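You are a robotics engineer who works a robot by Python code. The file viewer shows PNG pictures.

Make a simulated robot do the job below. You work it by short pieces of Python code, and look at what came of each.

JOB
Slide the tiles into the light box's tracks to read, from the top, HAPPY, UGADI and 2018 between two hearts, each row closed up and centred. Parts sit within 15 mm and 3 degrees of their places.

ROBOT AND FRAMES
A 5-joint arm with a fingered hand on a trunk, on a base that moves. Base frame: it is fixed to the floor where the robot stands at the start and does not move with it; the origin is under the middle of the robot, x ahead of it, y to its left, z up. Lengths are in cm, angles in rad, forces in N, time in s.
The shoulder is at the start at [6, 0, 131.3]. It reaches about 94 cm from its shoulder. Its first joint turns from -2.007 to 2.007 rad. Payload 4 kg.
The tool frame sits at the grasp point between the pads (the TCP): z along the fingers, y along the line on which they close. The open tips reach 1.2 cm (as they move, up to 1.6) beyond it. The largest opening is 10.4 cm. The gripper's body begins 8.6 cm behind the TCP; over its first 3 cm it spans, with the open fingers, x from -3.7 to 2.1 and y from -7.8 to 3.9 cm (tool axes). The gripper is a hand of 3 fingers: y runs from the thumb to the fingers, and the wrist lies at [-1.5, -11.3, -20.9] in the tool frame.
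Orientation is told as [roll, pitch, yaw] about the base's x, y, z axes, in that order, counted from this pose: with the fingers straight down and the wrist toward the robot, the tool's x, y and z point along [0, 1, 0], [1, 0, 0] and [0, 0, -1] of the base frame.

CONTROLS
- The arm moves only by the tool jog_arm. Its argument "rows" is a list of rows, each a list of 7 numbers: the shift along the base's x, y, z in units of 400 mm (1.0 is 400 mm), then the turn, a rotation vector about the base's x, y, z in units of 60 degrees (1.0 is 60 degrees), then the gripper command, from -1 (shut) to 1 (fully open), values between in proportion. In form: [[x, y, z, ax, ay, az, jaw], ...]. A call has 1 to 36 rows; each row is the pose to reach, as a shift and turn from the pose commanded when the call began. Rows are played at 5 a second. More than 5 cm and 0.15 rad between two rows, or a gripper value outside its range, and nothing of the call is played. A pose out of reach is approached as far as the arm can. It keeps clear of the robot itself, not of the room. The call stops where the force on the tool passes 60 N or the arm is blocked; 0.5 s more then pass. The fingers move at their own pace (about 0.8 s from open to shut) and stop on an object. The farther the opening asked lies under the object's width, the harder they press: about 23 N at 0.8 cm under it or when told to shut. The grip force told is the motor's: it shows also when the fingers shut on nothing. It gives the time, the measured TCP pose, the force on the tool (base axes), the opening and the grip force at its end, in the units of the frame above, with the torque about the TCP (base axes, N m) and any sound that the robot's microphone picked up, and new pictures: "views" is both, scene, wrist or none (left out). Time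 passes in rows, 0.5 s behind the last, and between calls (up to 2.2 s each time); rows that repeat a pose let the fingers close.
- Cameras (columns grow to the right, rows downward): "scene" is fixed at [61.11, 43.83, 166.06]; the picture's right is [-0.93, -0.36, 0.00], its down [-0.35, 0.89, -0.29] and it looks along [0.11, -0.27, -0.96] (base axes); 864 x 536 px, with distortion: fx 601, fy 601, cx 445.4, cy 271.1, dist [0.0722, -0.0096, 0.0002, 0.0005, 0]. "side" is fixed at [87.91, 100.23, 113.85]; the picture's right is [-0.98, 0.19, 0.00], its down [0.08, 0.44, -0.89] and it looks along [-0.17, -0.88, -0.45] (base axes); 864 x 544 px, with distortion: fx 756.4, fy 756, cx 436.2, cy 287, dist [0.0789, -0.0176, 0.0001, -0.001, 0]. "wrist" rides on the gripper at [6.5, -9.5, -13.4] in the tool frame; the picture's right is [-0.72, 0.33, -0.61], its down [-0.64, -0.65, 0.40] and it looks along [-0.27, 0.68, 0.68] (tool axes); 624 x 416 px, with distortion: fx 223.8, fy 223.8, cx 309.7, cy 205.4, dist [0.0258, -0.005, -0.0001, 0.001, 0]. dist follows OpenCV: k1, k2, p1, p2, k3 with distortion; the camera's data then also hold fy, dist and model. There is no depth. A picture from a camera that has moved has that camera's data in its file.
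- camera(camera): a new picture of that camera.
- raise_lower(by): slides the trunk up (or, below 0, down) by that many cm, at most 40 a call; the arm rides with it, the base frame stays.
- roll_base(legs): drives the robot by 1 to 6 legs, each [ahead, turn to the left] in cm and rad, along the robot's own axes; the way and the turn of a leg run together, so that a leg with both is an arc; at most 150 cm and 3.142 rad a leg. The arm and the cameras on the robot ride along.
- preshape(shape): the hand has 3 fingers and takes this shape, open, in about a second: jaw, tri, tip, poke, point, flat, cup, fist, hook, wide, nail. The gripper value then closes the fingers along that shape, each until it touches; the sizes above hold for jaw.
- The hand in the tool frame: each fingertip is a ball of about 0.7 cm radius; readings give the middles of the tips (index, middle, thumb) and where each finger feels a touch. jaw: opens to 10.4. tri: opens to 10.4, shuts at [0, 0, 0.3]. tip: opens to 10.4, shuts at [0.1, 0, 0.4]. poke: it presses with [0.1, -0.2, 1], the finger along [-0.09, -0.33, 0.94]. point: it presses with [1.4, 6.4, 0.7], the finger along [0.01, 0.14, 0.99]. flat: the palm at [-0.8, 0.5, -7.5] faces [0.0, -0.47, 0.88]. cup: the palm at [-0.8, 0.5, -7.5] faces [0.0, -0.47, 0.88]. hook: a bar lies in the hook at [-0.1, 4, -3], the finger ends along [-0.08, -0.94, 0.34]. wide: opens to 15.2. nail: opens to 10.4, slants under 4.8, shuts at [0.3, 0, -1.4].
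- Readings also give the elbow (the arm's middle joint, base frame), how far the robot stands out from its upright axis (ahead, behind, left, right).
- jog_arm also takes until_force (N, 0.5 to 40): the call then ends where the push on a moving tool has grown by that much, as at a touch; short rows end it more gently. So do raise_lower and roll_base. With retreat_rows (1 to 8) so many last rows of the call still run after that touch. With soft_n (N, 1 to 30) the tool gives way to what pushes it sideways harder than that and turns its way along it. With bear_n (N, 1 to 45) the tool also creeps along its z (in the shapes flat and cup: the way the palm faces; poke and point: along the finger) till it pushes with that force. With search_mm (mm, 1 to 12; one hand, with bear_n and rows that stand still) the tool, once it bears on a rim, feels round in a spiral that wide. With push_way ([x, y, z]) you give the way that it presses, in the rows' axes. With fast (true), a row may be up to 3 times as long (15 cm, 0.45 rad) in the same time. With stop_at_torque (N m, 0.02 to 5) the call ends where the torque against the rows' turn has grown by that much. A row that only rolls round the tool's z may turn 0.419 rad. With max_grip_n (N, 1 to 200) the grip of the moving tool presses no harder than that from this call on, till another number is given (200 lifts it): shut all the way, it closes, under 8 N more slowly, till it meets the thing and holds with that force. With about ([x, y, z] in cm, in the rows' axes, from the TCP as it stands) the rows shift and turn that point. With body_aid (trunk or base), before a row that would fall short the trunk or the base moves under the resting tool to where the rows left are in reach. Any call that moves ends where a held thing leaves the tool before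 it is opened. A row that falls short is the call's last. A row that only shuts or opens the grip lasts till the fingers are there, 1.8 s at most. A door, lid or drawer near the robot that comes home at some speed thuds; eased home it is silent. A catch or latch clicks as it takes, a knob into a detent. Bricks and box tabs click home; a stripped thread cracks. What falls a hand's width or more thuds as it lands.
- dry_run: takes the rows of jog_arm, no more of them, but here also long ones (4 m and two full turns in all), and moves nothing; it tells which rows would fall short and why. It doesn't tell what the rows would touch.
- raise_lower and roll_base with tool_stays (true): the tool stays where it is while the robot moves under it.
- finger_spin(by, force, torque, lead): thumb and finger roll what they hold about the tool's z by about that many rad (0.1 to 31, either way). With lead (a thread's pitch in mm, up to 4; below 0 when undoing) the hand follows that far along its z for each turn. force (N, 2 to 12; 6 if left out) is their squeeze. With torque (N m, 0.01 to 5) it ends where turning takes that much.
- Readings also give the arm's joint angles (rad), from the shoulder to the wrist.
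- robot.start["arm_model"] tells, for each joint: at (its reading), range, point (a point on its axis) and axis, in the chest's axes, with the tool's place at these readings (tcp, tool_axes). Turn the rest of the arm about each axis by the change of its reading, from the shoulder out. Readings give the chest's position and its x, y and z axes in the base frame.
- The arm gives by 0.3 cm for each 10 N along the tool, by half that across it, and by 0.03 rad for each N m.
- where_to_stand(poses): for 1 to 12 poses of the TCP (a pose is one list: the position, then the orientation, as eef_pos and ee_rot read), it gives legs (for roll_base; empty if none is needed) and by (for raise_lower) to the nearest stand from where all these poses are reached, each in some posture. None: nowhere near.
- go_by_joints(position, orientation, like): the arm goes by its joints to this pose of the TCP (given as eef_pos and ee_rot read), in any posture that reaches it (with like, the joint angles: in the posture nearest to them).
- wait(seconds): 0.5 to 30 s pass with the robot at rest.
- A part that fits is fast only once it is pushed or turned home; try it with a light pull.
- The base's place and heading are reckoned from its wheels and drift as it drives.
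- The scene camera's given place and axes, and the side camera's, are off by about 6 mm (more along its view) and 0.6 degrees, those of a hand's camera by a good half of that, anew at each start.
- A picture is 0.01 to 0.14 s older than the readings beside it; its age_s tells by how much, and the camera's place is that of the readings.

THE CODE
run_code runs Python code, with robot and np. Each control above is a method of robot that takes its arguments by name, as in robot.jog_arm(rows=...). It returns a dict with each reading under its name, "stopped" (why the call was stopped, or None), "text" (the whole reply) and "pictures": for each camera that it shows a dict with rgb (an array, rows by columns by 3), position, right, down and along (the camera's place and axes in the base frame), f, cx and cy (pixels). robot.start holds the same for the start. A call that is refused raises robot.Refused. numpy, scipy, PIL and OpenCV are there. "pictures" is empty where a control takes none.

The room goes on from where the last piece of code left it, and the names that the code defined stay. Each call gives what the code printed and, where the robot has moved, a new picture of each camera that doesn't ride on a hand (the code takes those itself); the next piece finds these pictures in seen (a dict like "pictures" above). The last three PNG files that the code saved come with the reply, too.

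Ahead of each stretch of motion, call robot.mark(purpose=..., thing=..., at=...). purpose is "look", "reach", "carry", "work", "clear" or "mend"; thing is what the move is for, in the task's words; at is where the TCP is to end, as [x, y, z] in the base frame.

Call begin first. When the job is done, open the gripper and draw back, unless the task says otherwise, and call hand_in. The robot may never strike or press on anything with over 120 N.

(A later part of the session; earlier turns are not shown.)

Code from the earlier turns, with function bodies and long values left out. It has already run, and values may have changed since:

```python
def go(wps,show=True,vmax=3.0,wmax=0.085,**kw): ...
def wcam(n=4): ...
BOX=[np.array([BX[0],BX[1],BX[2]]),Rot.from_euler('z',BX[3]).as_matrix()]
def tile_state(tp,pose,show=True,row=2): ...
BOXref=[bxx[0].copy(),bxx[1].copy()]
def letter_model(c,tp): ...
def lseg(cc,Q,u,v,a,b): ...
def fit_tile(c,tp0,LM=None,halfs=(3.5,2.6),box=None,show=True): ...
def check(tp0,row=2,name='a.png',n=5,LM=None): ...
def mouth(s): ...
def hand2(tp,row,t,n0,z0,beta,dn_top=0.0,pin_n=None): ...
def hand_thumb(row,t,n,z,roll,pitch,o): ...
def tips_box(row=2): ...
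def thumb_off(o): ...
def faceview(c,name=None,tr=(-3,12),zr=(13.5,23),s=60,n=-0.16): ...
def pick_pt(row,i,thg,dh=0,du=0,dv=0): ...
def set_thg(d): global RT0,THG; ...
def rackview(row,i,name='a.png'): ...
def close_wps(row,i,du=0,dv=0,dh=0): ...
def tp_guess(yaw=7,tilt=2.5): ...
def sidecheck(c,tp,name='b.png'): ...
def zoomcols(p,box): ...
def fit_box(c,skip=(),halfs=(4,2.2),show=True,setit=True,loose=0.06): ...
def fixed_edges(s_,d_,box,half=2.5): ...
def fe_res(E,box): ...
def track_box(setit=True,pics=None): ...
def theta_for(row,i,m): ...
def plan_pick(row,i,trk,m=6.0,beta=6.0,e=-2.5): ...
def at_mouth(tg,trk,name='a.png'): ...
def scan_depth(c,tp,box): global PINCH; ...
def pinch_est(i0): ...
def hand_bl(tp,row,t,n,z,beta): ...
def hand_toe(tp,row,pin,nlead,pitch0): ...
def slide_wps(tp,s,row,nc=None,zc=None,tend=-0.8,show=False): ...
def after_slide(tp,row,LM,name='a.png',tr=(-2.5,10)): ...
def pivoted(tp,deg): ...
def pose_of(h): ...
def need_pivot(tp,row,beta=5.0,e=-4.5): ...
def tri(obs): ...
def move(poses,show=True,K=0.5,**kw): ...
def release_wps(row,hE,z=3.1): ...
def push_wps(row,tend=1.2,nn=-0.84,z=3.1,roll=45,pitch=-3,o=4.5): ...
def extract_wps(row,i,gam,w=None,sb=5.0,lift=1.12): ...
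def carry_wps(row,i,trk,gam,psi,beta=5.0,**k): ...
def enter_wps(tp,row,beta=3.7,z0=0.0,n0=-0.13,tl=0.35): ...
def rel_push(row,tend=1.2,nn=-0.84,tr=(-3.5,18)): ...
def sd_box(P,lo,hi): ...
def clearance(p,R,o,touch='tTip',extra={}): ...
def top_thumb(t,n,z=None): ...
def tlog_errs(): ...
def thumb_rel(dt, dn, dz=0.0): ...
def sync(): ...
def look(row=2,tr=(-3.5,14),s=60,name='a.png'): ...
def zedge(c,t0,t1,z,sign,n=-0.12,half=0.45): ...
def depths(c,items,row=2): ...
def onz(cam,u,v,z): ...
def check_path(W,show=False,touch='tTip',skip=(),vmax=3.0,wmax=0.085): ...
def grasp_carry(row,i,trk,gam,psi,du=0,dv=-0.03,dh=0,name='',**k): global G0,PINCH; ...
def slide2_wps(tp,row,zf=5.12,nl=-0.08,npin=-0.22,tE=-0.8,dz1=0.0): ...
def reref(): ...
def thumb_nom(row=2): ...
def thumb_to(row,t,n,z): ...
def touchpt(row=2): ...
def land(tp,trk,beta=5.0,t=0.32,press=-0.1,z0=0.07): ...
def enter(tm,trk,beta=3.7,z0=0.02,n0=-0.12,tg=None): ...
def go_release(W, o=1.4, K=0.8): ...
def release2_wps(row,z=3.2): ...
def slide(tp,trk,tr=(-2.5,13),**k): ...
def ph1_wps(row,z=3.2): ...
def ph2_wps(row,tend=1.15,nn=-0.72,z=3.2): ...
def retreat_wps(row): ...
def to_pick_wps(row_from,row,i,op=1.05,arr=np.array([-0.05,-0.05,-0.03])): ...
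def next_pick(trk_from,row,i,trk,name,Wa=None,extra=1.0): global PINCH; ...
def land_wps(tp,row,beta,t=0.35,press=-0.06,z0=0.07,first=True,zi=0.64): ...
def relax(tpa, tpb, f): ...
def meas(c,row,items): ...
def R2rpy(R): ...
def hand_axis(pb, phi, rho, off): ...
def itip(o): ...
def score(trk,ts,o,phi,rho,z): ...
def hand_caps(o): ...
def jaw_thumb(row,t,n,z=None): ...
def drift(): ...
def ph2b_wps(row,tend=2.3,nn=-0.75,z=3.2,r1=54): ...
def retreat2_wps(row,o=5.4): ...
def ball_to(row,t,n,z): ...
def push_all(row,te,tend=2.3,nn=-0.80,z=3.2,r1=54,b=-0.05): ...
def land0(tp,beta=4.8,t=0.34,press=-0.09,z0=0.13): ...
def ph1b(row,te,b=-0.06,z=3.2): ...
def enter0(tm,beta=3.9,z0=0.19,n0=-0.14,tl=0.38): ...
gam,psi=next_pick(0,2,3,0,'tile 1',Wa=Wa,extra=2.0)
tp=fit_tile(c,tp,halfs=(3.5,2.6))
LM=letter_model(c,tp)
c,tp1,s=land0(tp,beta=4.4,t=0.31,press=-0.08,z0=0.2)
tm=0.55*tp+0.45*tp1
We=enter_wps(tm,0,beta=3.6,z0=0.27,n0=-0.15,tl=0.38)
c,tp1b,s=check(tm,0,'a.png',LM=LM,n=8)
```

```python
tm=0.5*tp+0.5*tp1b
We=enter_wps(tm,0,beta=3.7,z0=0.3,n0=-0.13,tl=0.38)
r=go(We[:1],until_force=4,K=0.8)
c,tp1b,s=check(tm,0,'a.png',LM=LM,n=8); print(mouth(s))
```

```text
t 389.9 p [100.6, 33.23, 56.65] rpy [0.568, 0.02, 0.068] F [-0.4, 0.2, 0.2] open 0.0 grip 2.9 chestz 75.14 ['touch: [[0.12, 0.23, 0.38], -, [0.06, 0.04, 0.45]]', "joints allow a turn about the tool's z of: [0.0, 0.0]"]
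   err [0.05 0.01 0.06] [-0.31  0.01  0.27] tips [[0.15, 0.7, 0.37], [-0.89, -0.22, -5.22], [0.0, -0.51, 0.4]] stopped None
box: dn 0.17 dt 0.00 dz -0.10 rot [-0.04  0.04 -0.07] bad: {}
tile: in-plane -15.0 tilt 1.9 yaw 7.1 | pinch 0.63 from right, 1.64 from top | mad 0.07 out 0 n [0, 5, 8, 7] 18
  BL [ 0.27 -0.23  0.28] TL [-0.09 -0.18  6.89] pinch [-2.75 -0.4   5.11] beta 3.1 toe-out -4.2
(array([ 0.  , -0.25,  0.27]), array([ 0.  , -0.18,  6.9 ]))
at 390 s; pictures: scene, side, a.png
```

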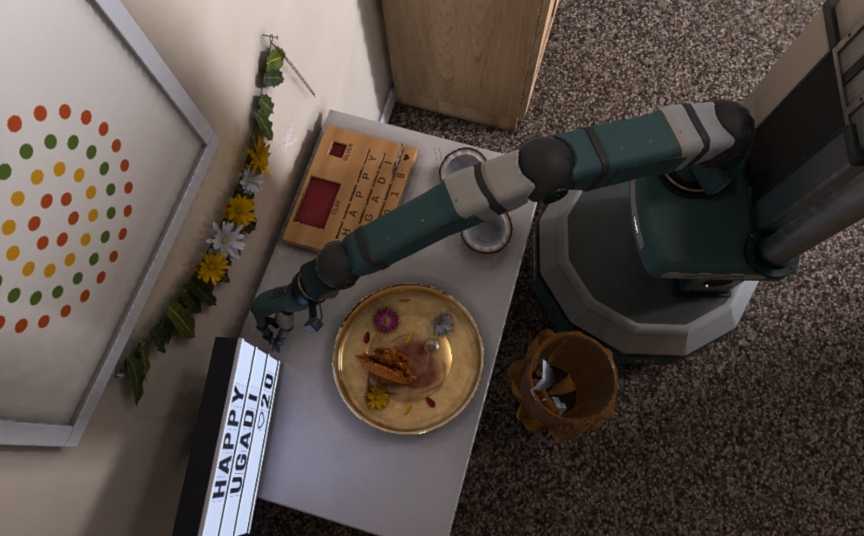

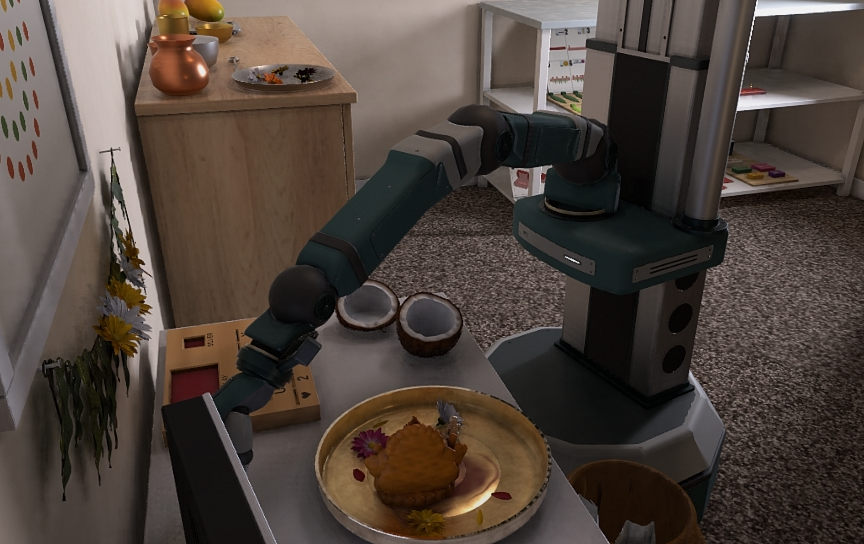

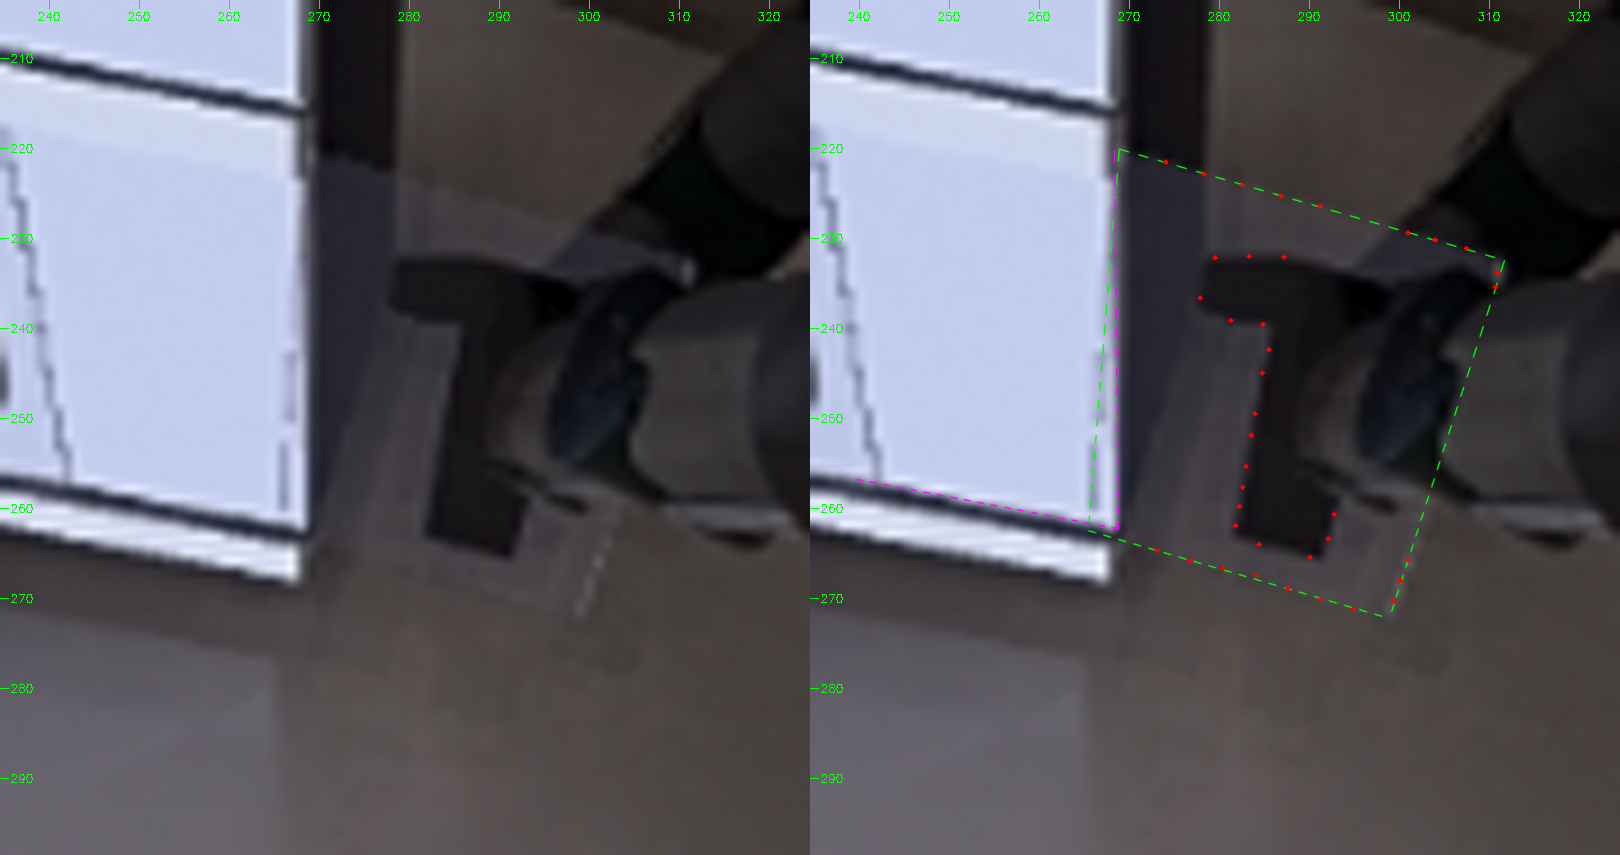

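```python
tm=tp.copy(); tm[:3]=0.6*tp[:3]+0.4*tp1b[:3]
W=[(*hand2(tm,0,0.3,-0.14,0.52,4.6,0.02),-1,1),(*hand2(tm,0,0.3,-0.07,0.52,4.6,0.02),-1,1),(*hand2(tm,0,0.32,-0.08,0.22,4.3,0.02),-1,2)]
r=go(W,until_force=4,K=0.8)
c,tp1,s=check(tm,0,'a.png',LM=LM,n=8); print(mouth(s))
```

```text
t 391.1 p [100.6, 33.16, 56.59] rpy [0.598, 0.009, 0.05] F [0.1, -0.4, 0.9] open 0.0 grip 2.9 chestz 75.14 ['touch: [[0.02, 0.21, 0.44], -, [0.14, 0.09, 0.4]]', "joints allow a turn about the tool's z of: [0.0, 0.0]"]
   err [ 0.06 -0.07 -0.01] [ 0.43 -0.07 -0.31] tips [[0.15, 0.7, 0.37], [-0.89, -0.22, -5.22], [0.0, -0.51, 0.4]] stopped None
box: dn 0.09 dt -0.05 dz -0.16 rot [-0.05  0.05 -0.14] bad: {}
tile: in-plane -14.5 tilt 3.3 yaw 10.1 | pinch 0.63 from right, 1.63 from top | mad 0.05 out 1 n [0, 5, 8, 6] 18
  BL [ 0.33 -0.16  0.33] TL [-0.25 -0.16  6.93] pinch [-2.84 -0.26  5.07] beta 5.0 toe-out -1.9
(array([ 0.  , -0.17,  0.3 ]), array([ 0.  , -0.15,  6.95]))
at 391 s; pictures: scene, side, a.png
```

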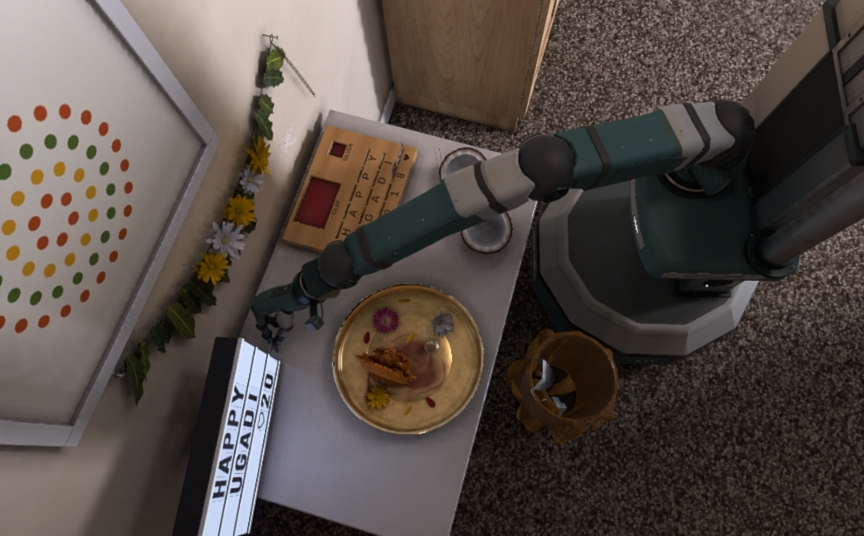

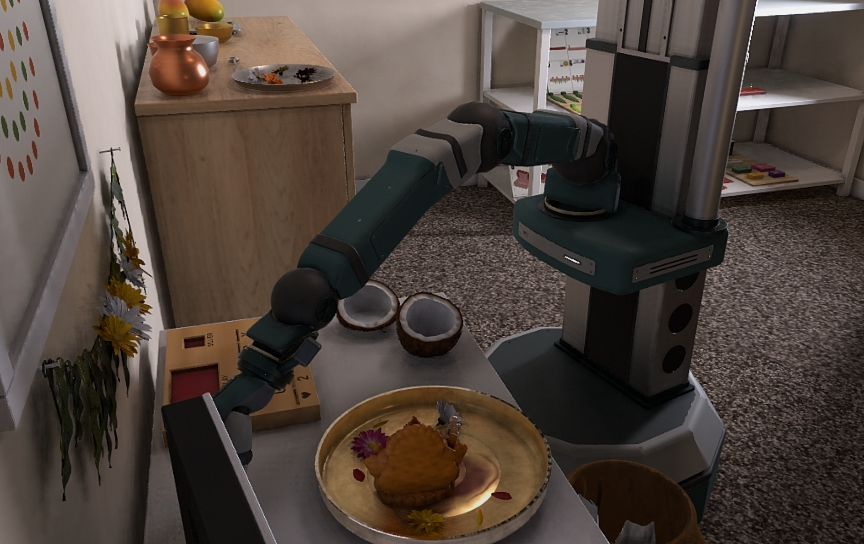

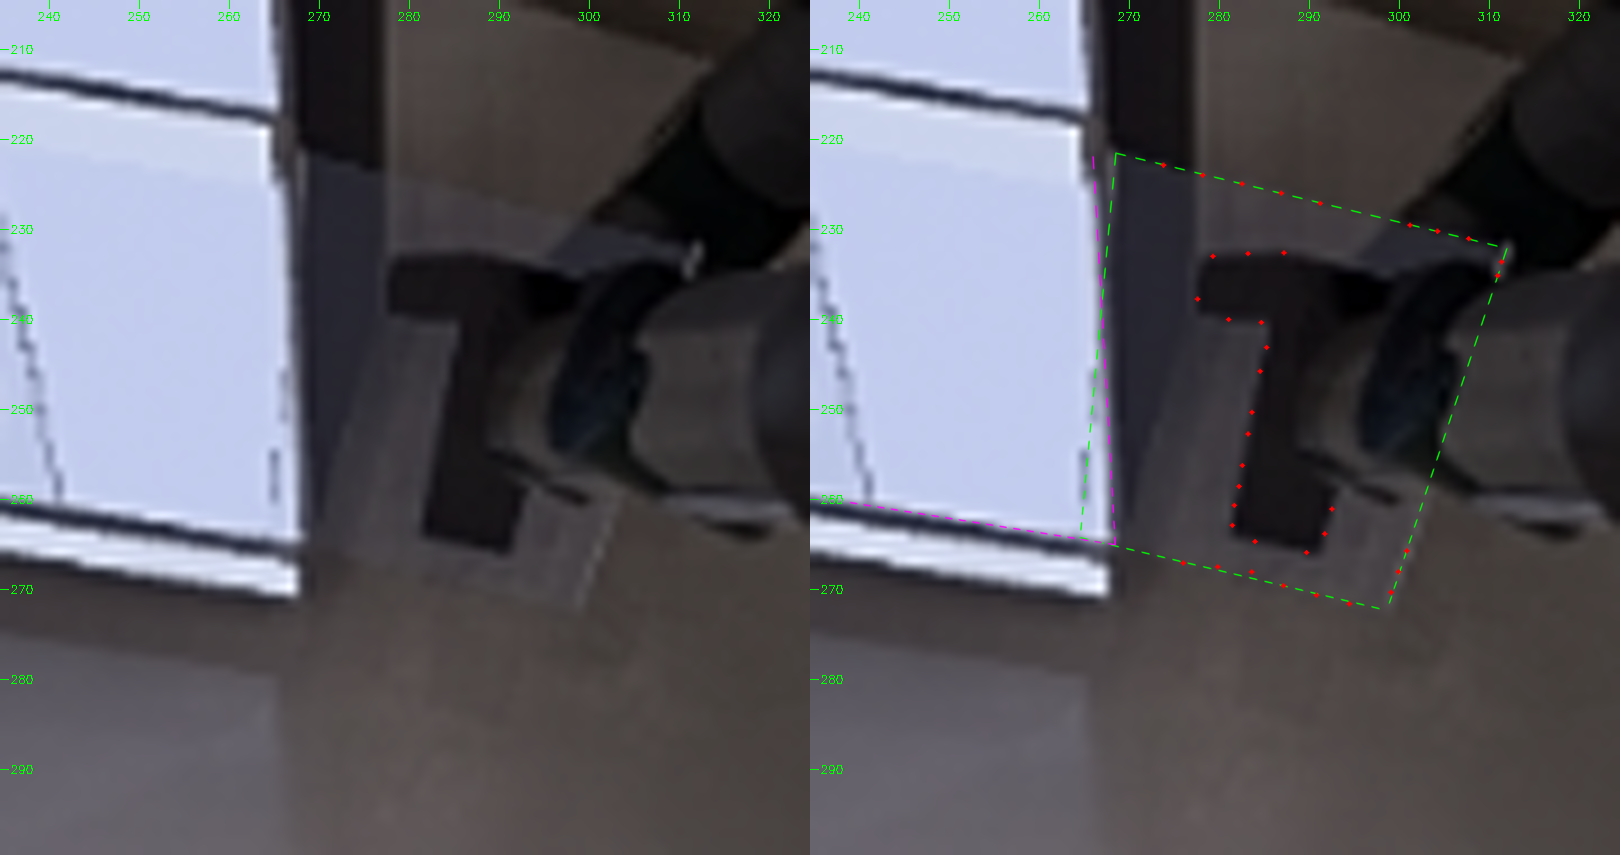

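```python
tm=0.55*tp+0.45*tp1
c,tp2,s=enter0(tm,beta=3.7,z0=0.26,n0=-0.17,tl=0.38)
```

```text
t 392.3 p [100.3, 33.64, 56.67] rpy [0.582, 0.005, 0.07] F [0.1, 0.0, 0.5] open 0.0 grip 3.1 chestz 75.14 ['touch: [[0.14, 0.25, 0.4], -, [-0.03, 0.14, 0.41]]', "joints allow a turn about the tool's z of: [0.0, 0.0]"]
   err [-0.14  0.01  0.01] [ 0.29 -0.15 -0.04] tips [[0.15, 0.7, 0.37], [-0.89, -0.22, -5.22], [0.0, -0.51, 0.4]] stopped None
box: dn 0.03 dt -0.04 dz -0.14 rot [-0.06  0.06 -0.1 ] bad: {}
tile: in-plane -16.3 tilt 2.5 yaw 8.7 | pinch 0.63 from right, 1.64 from top | mad 0.03 out 1 n [0, 5, 6, 5] 18
  BL [ 0.73 -0.22  0.25] TL [ 0.45 -0.26  6.86] pinch [-2.23 -0.36  5.11] beta 2.4 toe-out -2.4
(array([ 0.  , -0.25,  0.22]), array([ 0.  , -0.27,  6.84]))
at 392 s; pictures: scene, side, a.png, b.png
```

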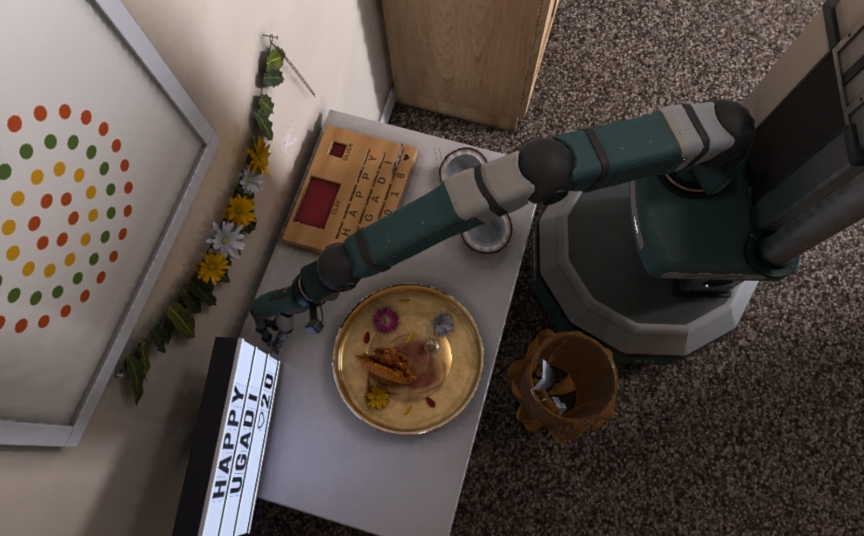

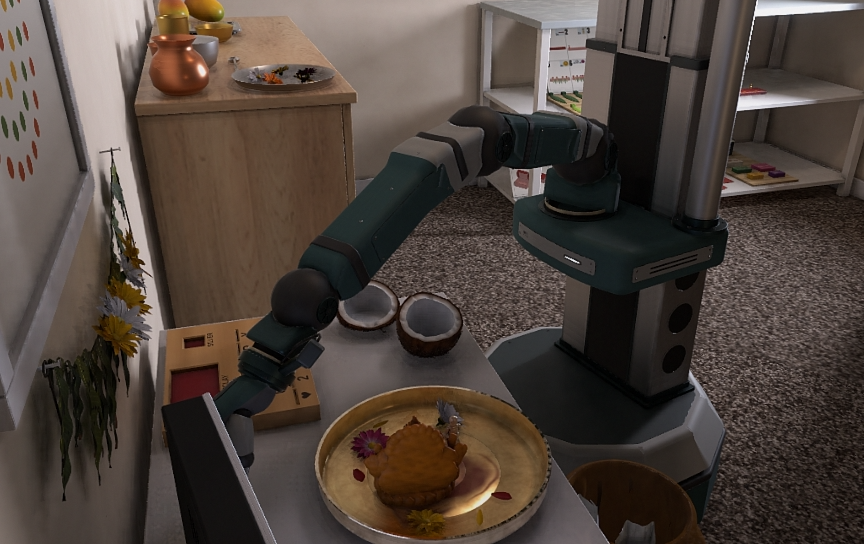

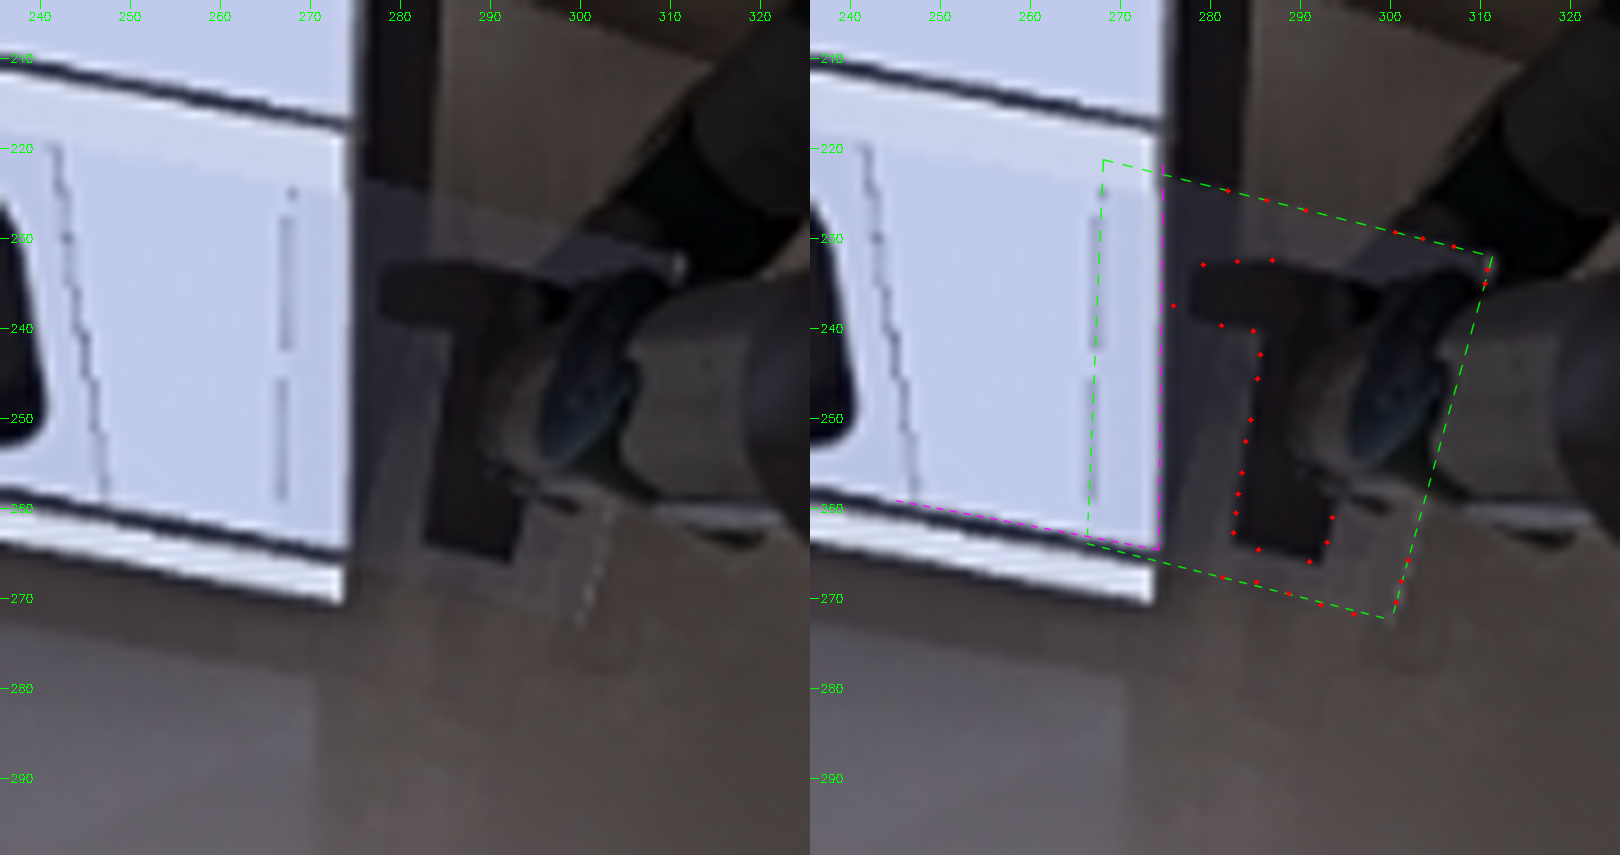

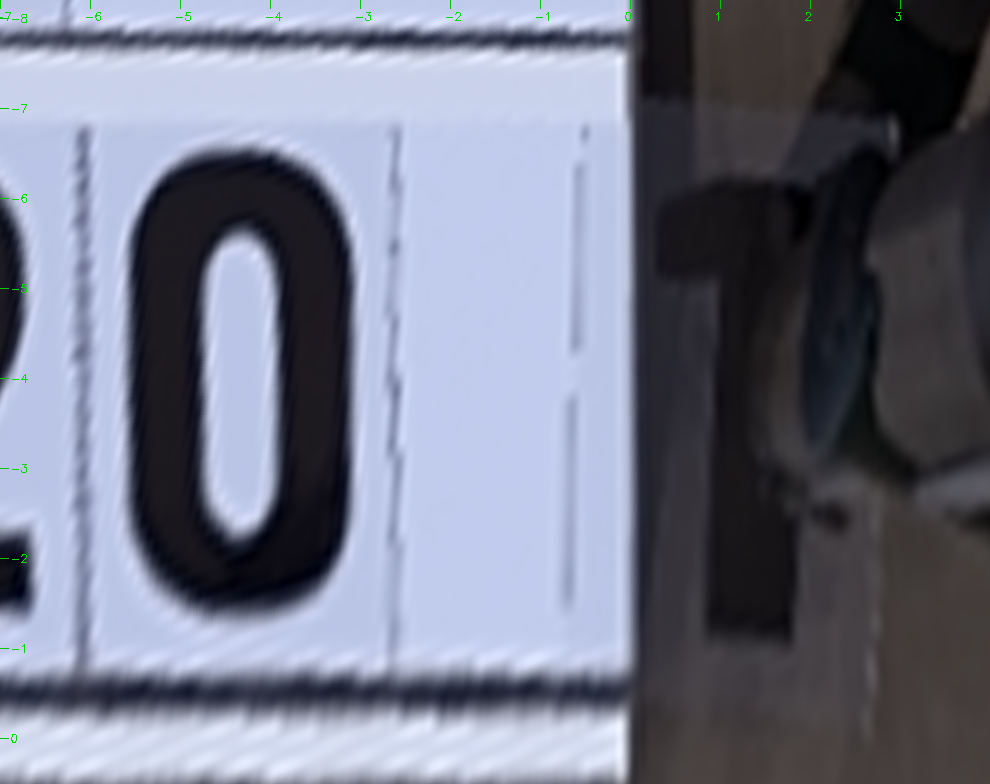

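```python
out=slide(relax(tp,tp2,0.45),0,nl=-0.15,npin=-0.25,zf=5.34,tE=-0.82,dz1=0.04)
```

```text
BL [ 1.15 -0.15  0.28] TL [ 0.91 -0.15  6.9 ] pinch [-1.78 -0.29  5.16] beta 2.1 toe-out -2.9
  BL [ 2.09 -0.15  0.31] TL [ 1.88 -0.15  6.93] pinch [-0.82 -0.25  5.2 ] beta 1.8 toe-out -2.1
t 393.6 p [99.99, 35.15, 56.66] rpy [0.559, 0.01, 0.1] F [0.1, 0.1, 0.6] open 0.0 grip 2.5 chestz 75.14 ['touch: [[0.05, 0.26, 0.39], -, [0.1, 0.13, 0.38]]', "joints allow a turn about the tool's z of: [0.0, 0.0]"]
   err [-0.04  0.07 -0.04] [-0.03  0.19 -0.06] tips [[0.15, 0.7, 0.37], [-0.89, -0.22, -5.22], [0.0, -0.51, 0.4]] stopped None
box: dn 0.05 dt -0.00 dz -0.15 rot [-0.05  0.05 -0.21] bad: {}
tile: in-plane -15.6 tilt 1.7 yaw 7.3 | pinch 0.61 from right, 1.65 from top | mad 0.06 out 0 n [0, 5, 3, 2] 17
  BL [ 2.15 -0.17  0.3 ] TL [ 1.93 -0.18  6.91] pinch [-0.79 -0.28  5.17] beta 1.9 toe-out -2.1
(array([ 0.  , -0.25,  0.23]), array([ 0.  , -0.25,  6.85]))
at 394 s; pictures: scene, side, a.png
```

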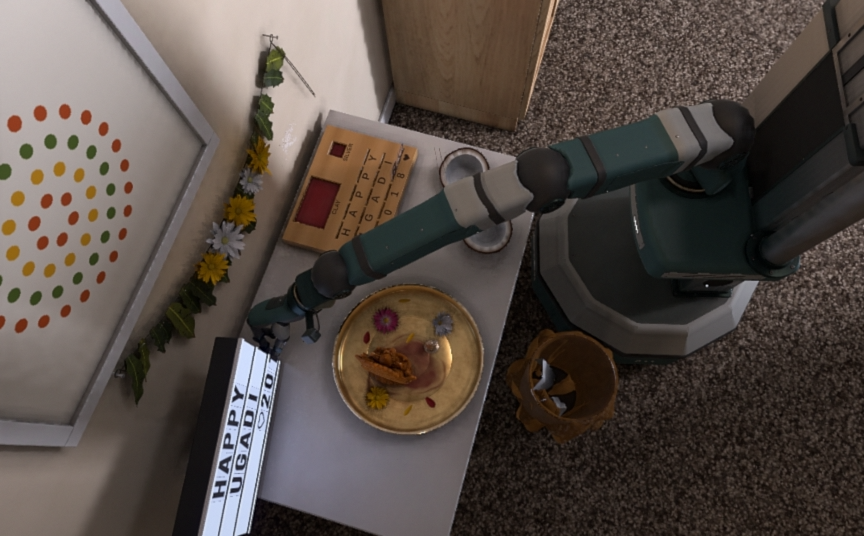

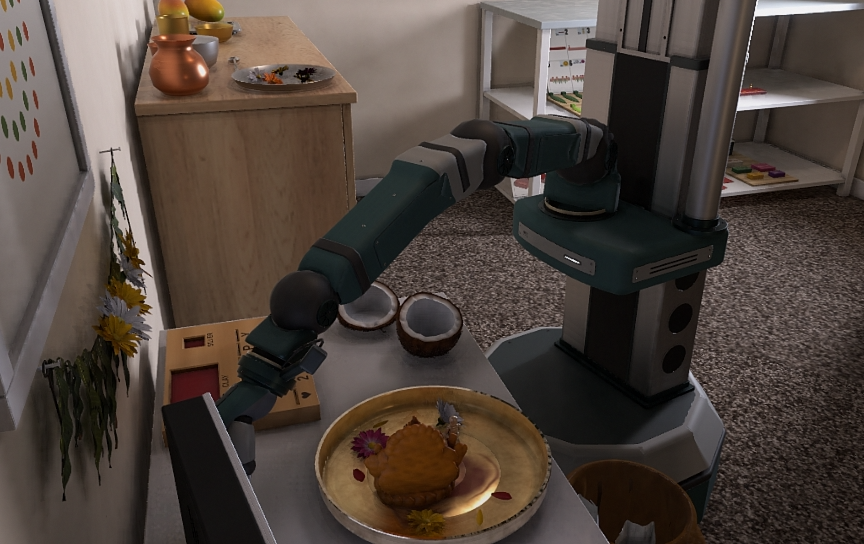

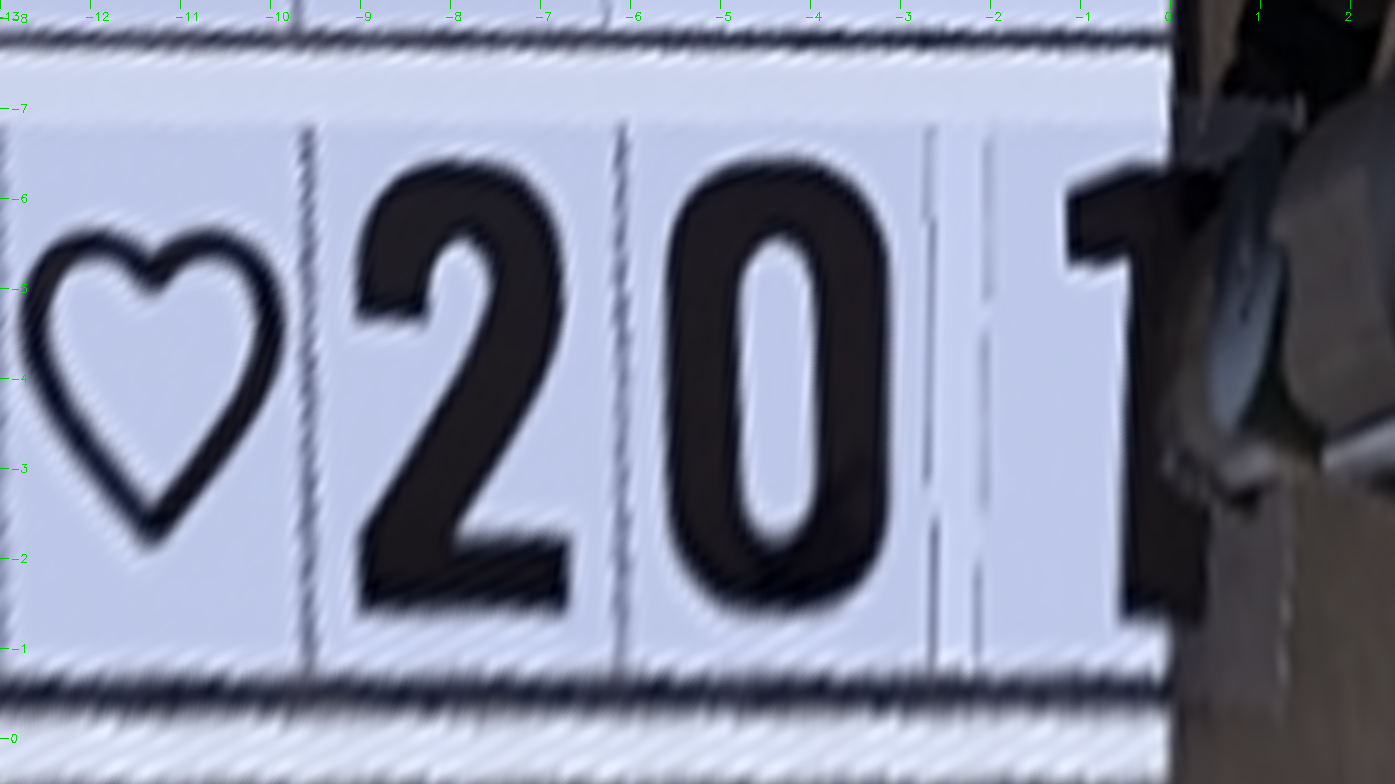

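```python
W=release2_wps(0); check_path(W)
robot.mark(purpose='clear',thing='tile 1',at=list(map(float,W[-1][0])))
r=go_release(W); c=look(0,tr=(-4,15),s=58)
```

```text
least clearances [(('iTip', 'body'), (0.89, 0)), (('tTip', 'rail1'), (1.54, 0)), (('iMid', 'body'), (1.67, 0)), (('iTip', 'rail1'), (1.74, 0)), (('tTip', 'body'), (1.91, 0))]
t 396.4 p [103.84, 32.86, 55.0] rpy [0.782, -0.054, -0.06] F [-0.4, -0.2, 0.9] open 4.19 grip 0.1 chestz 75.14 ["joints allow a turn about the tool's z of: [0.0, 0.0]"]
   err [-0.04 -0.19  0.17] rows 7 time 2.8 None
box: dn 0.06 dt -0.03 dz -0.03 rot [-0.06  0.08 -0.15] bad: {}
[[-4.82  5.49  3.49]
 [-7.84  0.98  6.23]
 [-3.   -0.12  3.16]]
at 396 s; pictures: scene, side, a.png
```

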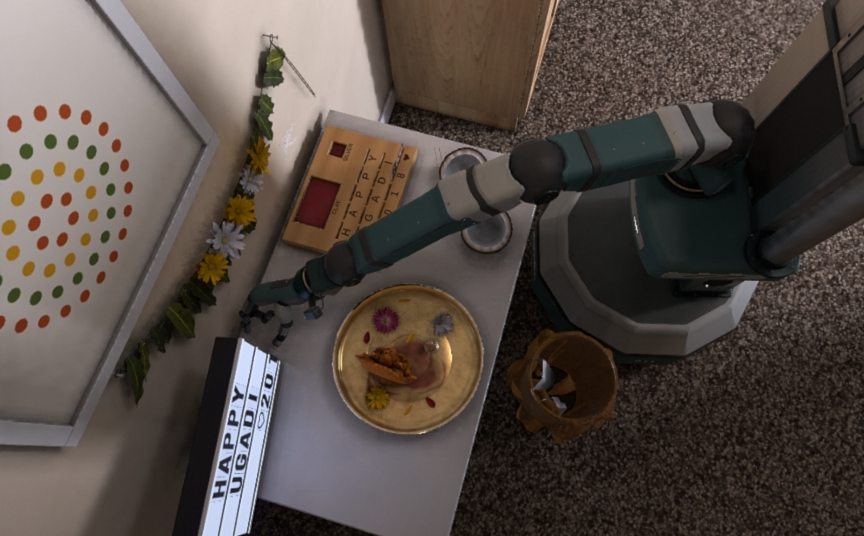

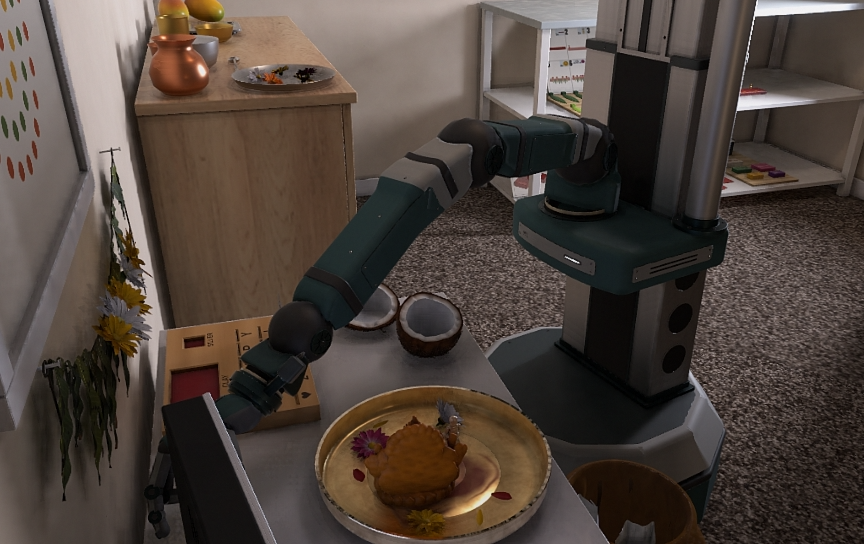

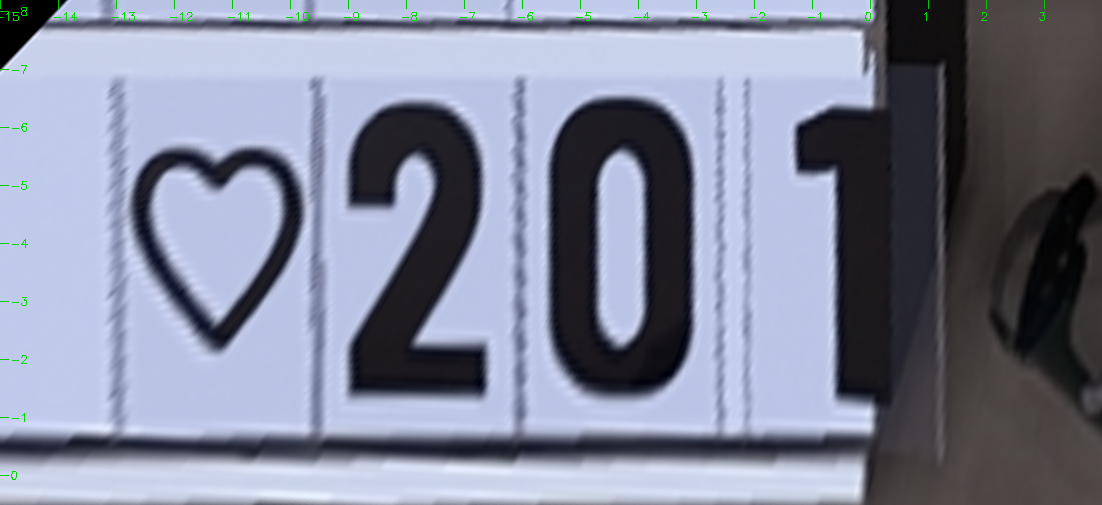

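```python
W=ph1b(0,-1.25,b=-0.03)
robot.mark(purpose='work',thing='tile 1',at=list(map(float,hand_thumb(0,2.3,-0.8,3.2,54,-3,4.5)[0])))
r=go(W,until_force=5,K=0.8); c=look(0,tr=(-4,15),s=58); print(touchpt(0),thumb_nom(0))
```

```text
t 397.6 p [103.42, 34.86, 54.84] rpy [0.783, -0.05, -0.042] F [-1.2, 0.4, 0.3] open 4.19 grip 0.1 chestz 75.14 ["joints allow a turn about the tool's z of: [0.0, 0.0]"]
   err [ 0.26  0.03 -0.09] [-0.11  0.1  -0.1 ] tips [[0.01, 2.92, 0.4], [-0.98, -0.22, -4.71], [-0.05, -2.98, 0.34]] stopped None
box: dn 0.12 dt -0.01 dz -0.11 rot [-0.06  0.06 -0.17] bad: {}
[[-2.83  5.55  3.42]
 [-5.93  1.11  6.17]
 [-1.11 -0.08  3.12]]
None [-1.05 -0.16  3.2 ]
at 398 s; pictures: scene, side, a.png
```

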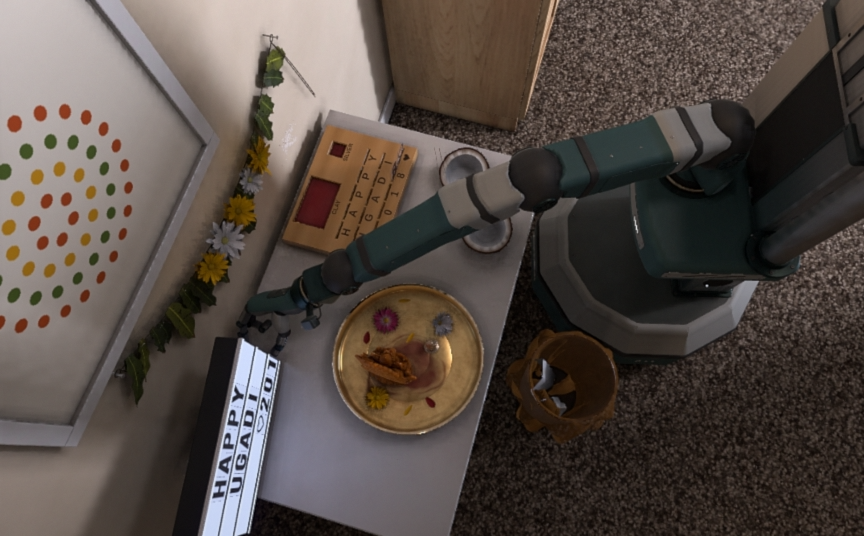

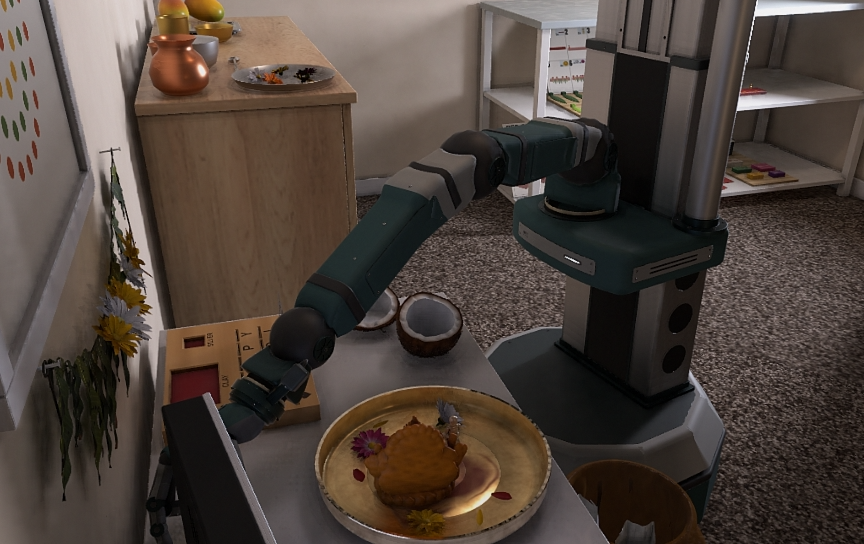

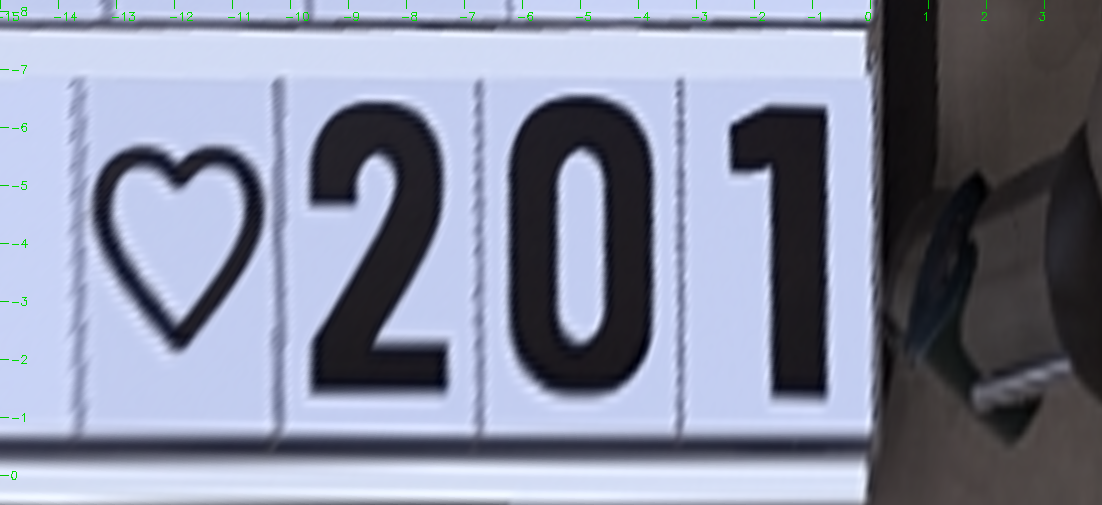

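```python
def ph2c(target=-0.66,tend=2.3):
    dn=(BOXref[1].T@(BOX[0]-BOXref[0]))[0]; dn=c['bx'][0]; nn=target-dn; print('nn',nn)
    return [(*hand_thumb(0,-0.72,nn+0.17,3.15,45,-3,4.5),1)]+ph2b_wps(0,tend=tend,nn=nn,z=3.1)[1:]
W=ph2c(); check_path(W)
r=go(W,until_force=5,K=0.8); c=look(0,tr=(-3,18.5),s=54); print(touchpt(0),thumb_nom(0))
```

```text
nn -0.7794043979361693
least clearances [(('iTip', 'body'), (0.42, 4)), (('tTip', 'body'), (0.87, 5)), (('iMid', 'body'), (0.92, 5)), (('wrist', 'idol'), (0.94, 5)), (('mTip', 'body'), (1.24, 5))]
t 399.6 p [101.85, 37.95, 54.77] rpy [0.943, -0.056, -0.073] F [0.2, -0.4, 1.1] open 4.36 grip 0.0 chestz 75.14 ["joints allow a turn about the tool's z of: [0.0, 0.0]"]
   err [-0.08  0.14  0.05] [-0.01 -0.25  0.21] tips [[0.01, 2.92, 0.4], [-0.98, -0.22, -4.71], [0.02, -3.16, 0.26]] stopped None
box: dn 0.19 dt 0.06 dz -0.03 rot [-0.03  0.03 -0.02] bad: {'back': -0.45}
[[ 0.41  4.76  3.32]
 [-2.93  0.1   5.34]
 [ 2.36 -0.99  3.06]]
None [ 2.37 -0.89  3.05]
at 400 s; pictures: scene, side, a.png
```

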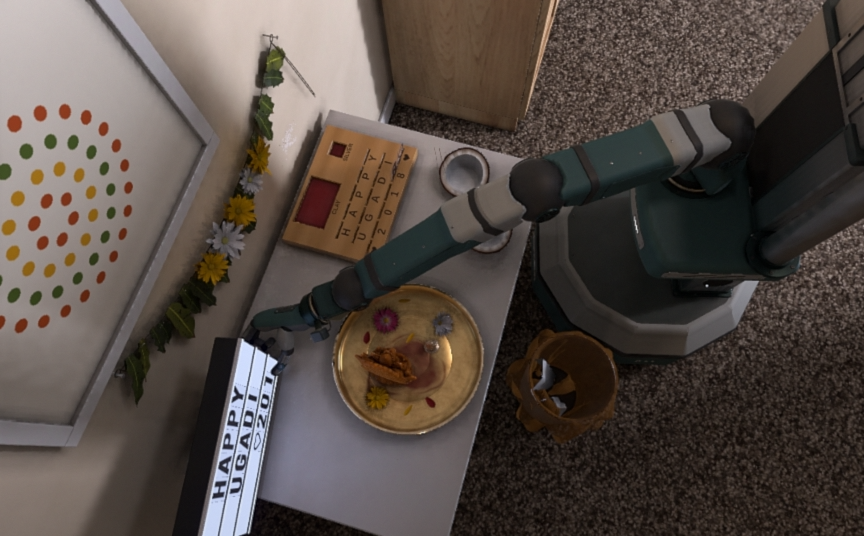

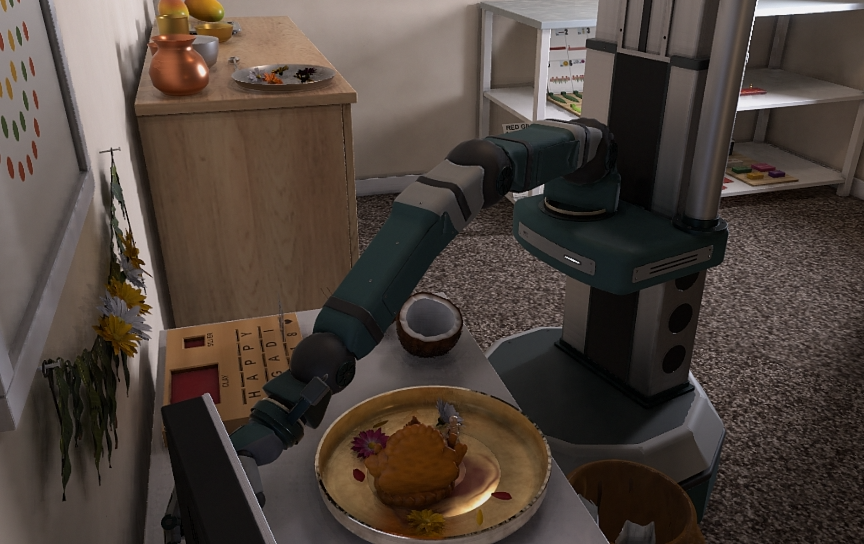

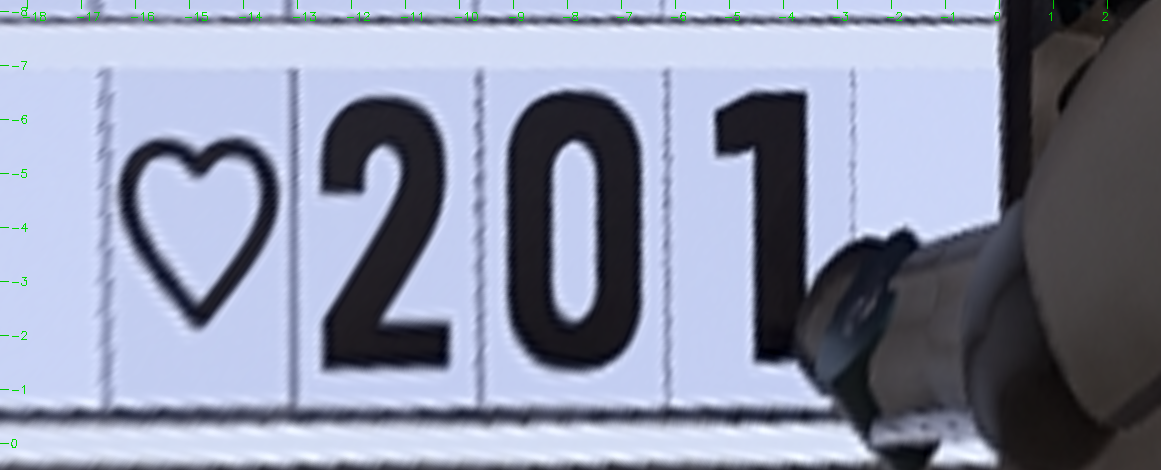

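```python
sync(); Wa=retreat2_wps(0,o=5.3)
gam,psi=next_pick(0,2,4,0,'tile 8',Wa=Wa,extra=1.0)
```

```text
theta 11.1 gamma 16.5
least clearances [(('iTip', 'rack'), (-1.74, 25)), (('iMid', 'rack'), (-1.31, 25)), (('mMid', 'rack'), (0.59, 25)), (('mProx', 'rack'), (0.66, 25)), (('iTip', 'body'), (0.72, 0))]
t 405.0 p [93.39, -8.49, 57.31] rpy [0.195, -0.001, -0.036] F [-1.3, 0.5, 0.3] open 0.8 grip 0.1 chestz 75.14 ["joints allow a turn about the tool's z of: [0.0, 0.0]"]
   err [ 0.03 -0.08 -0.06] [ 0.1  -0.05 -0.23] tips [[0.06, 1.15, 0.29], [-0.92, -0.4, -4.75], [0.06, -1.31, 0.31]] stopped None
pinch in rack [7.57 1.39 3.52] slot ('8', 6.465, 1.31) misalign 6.3
box moved: n 1.503 t 1.794 yaw 2.94 {}
at 405 s; pictures: scene, side, a.png
```

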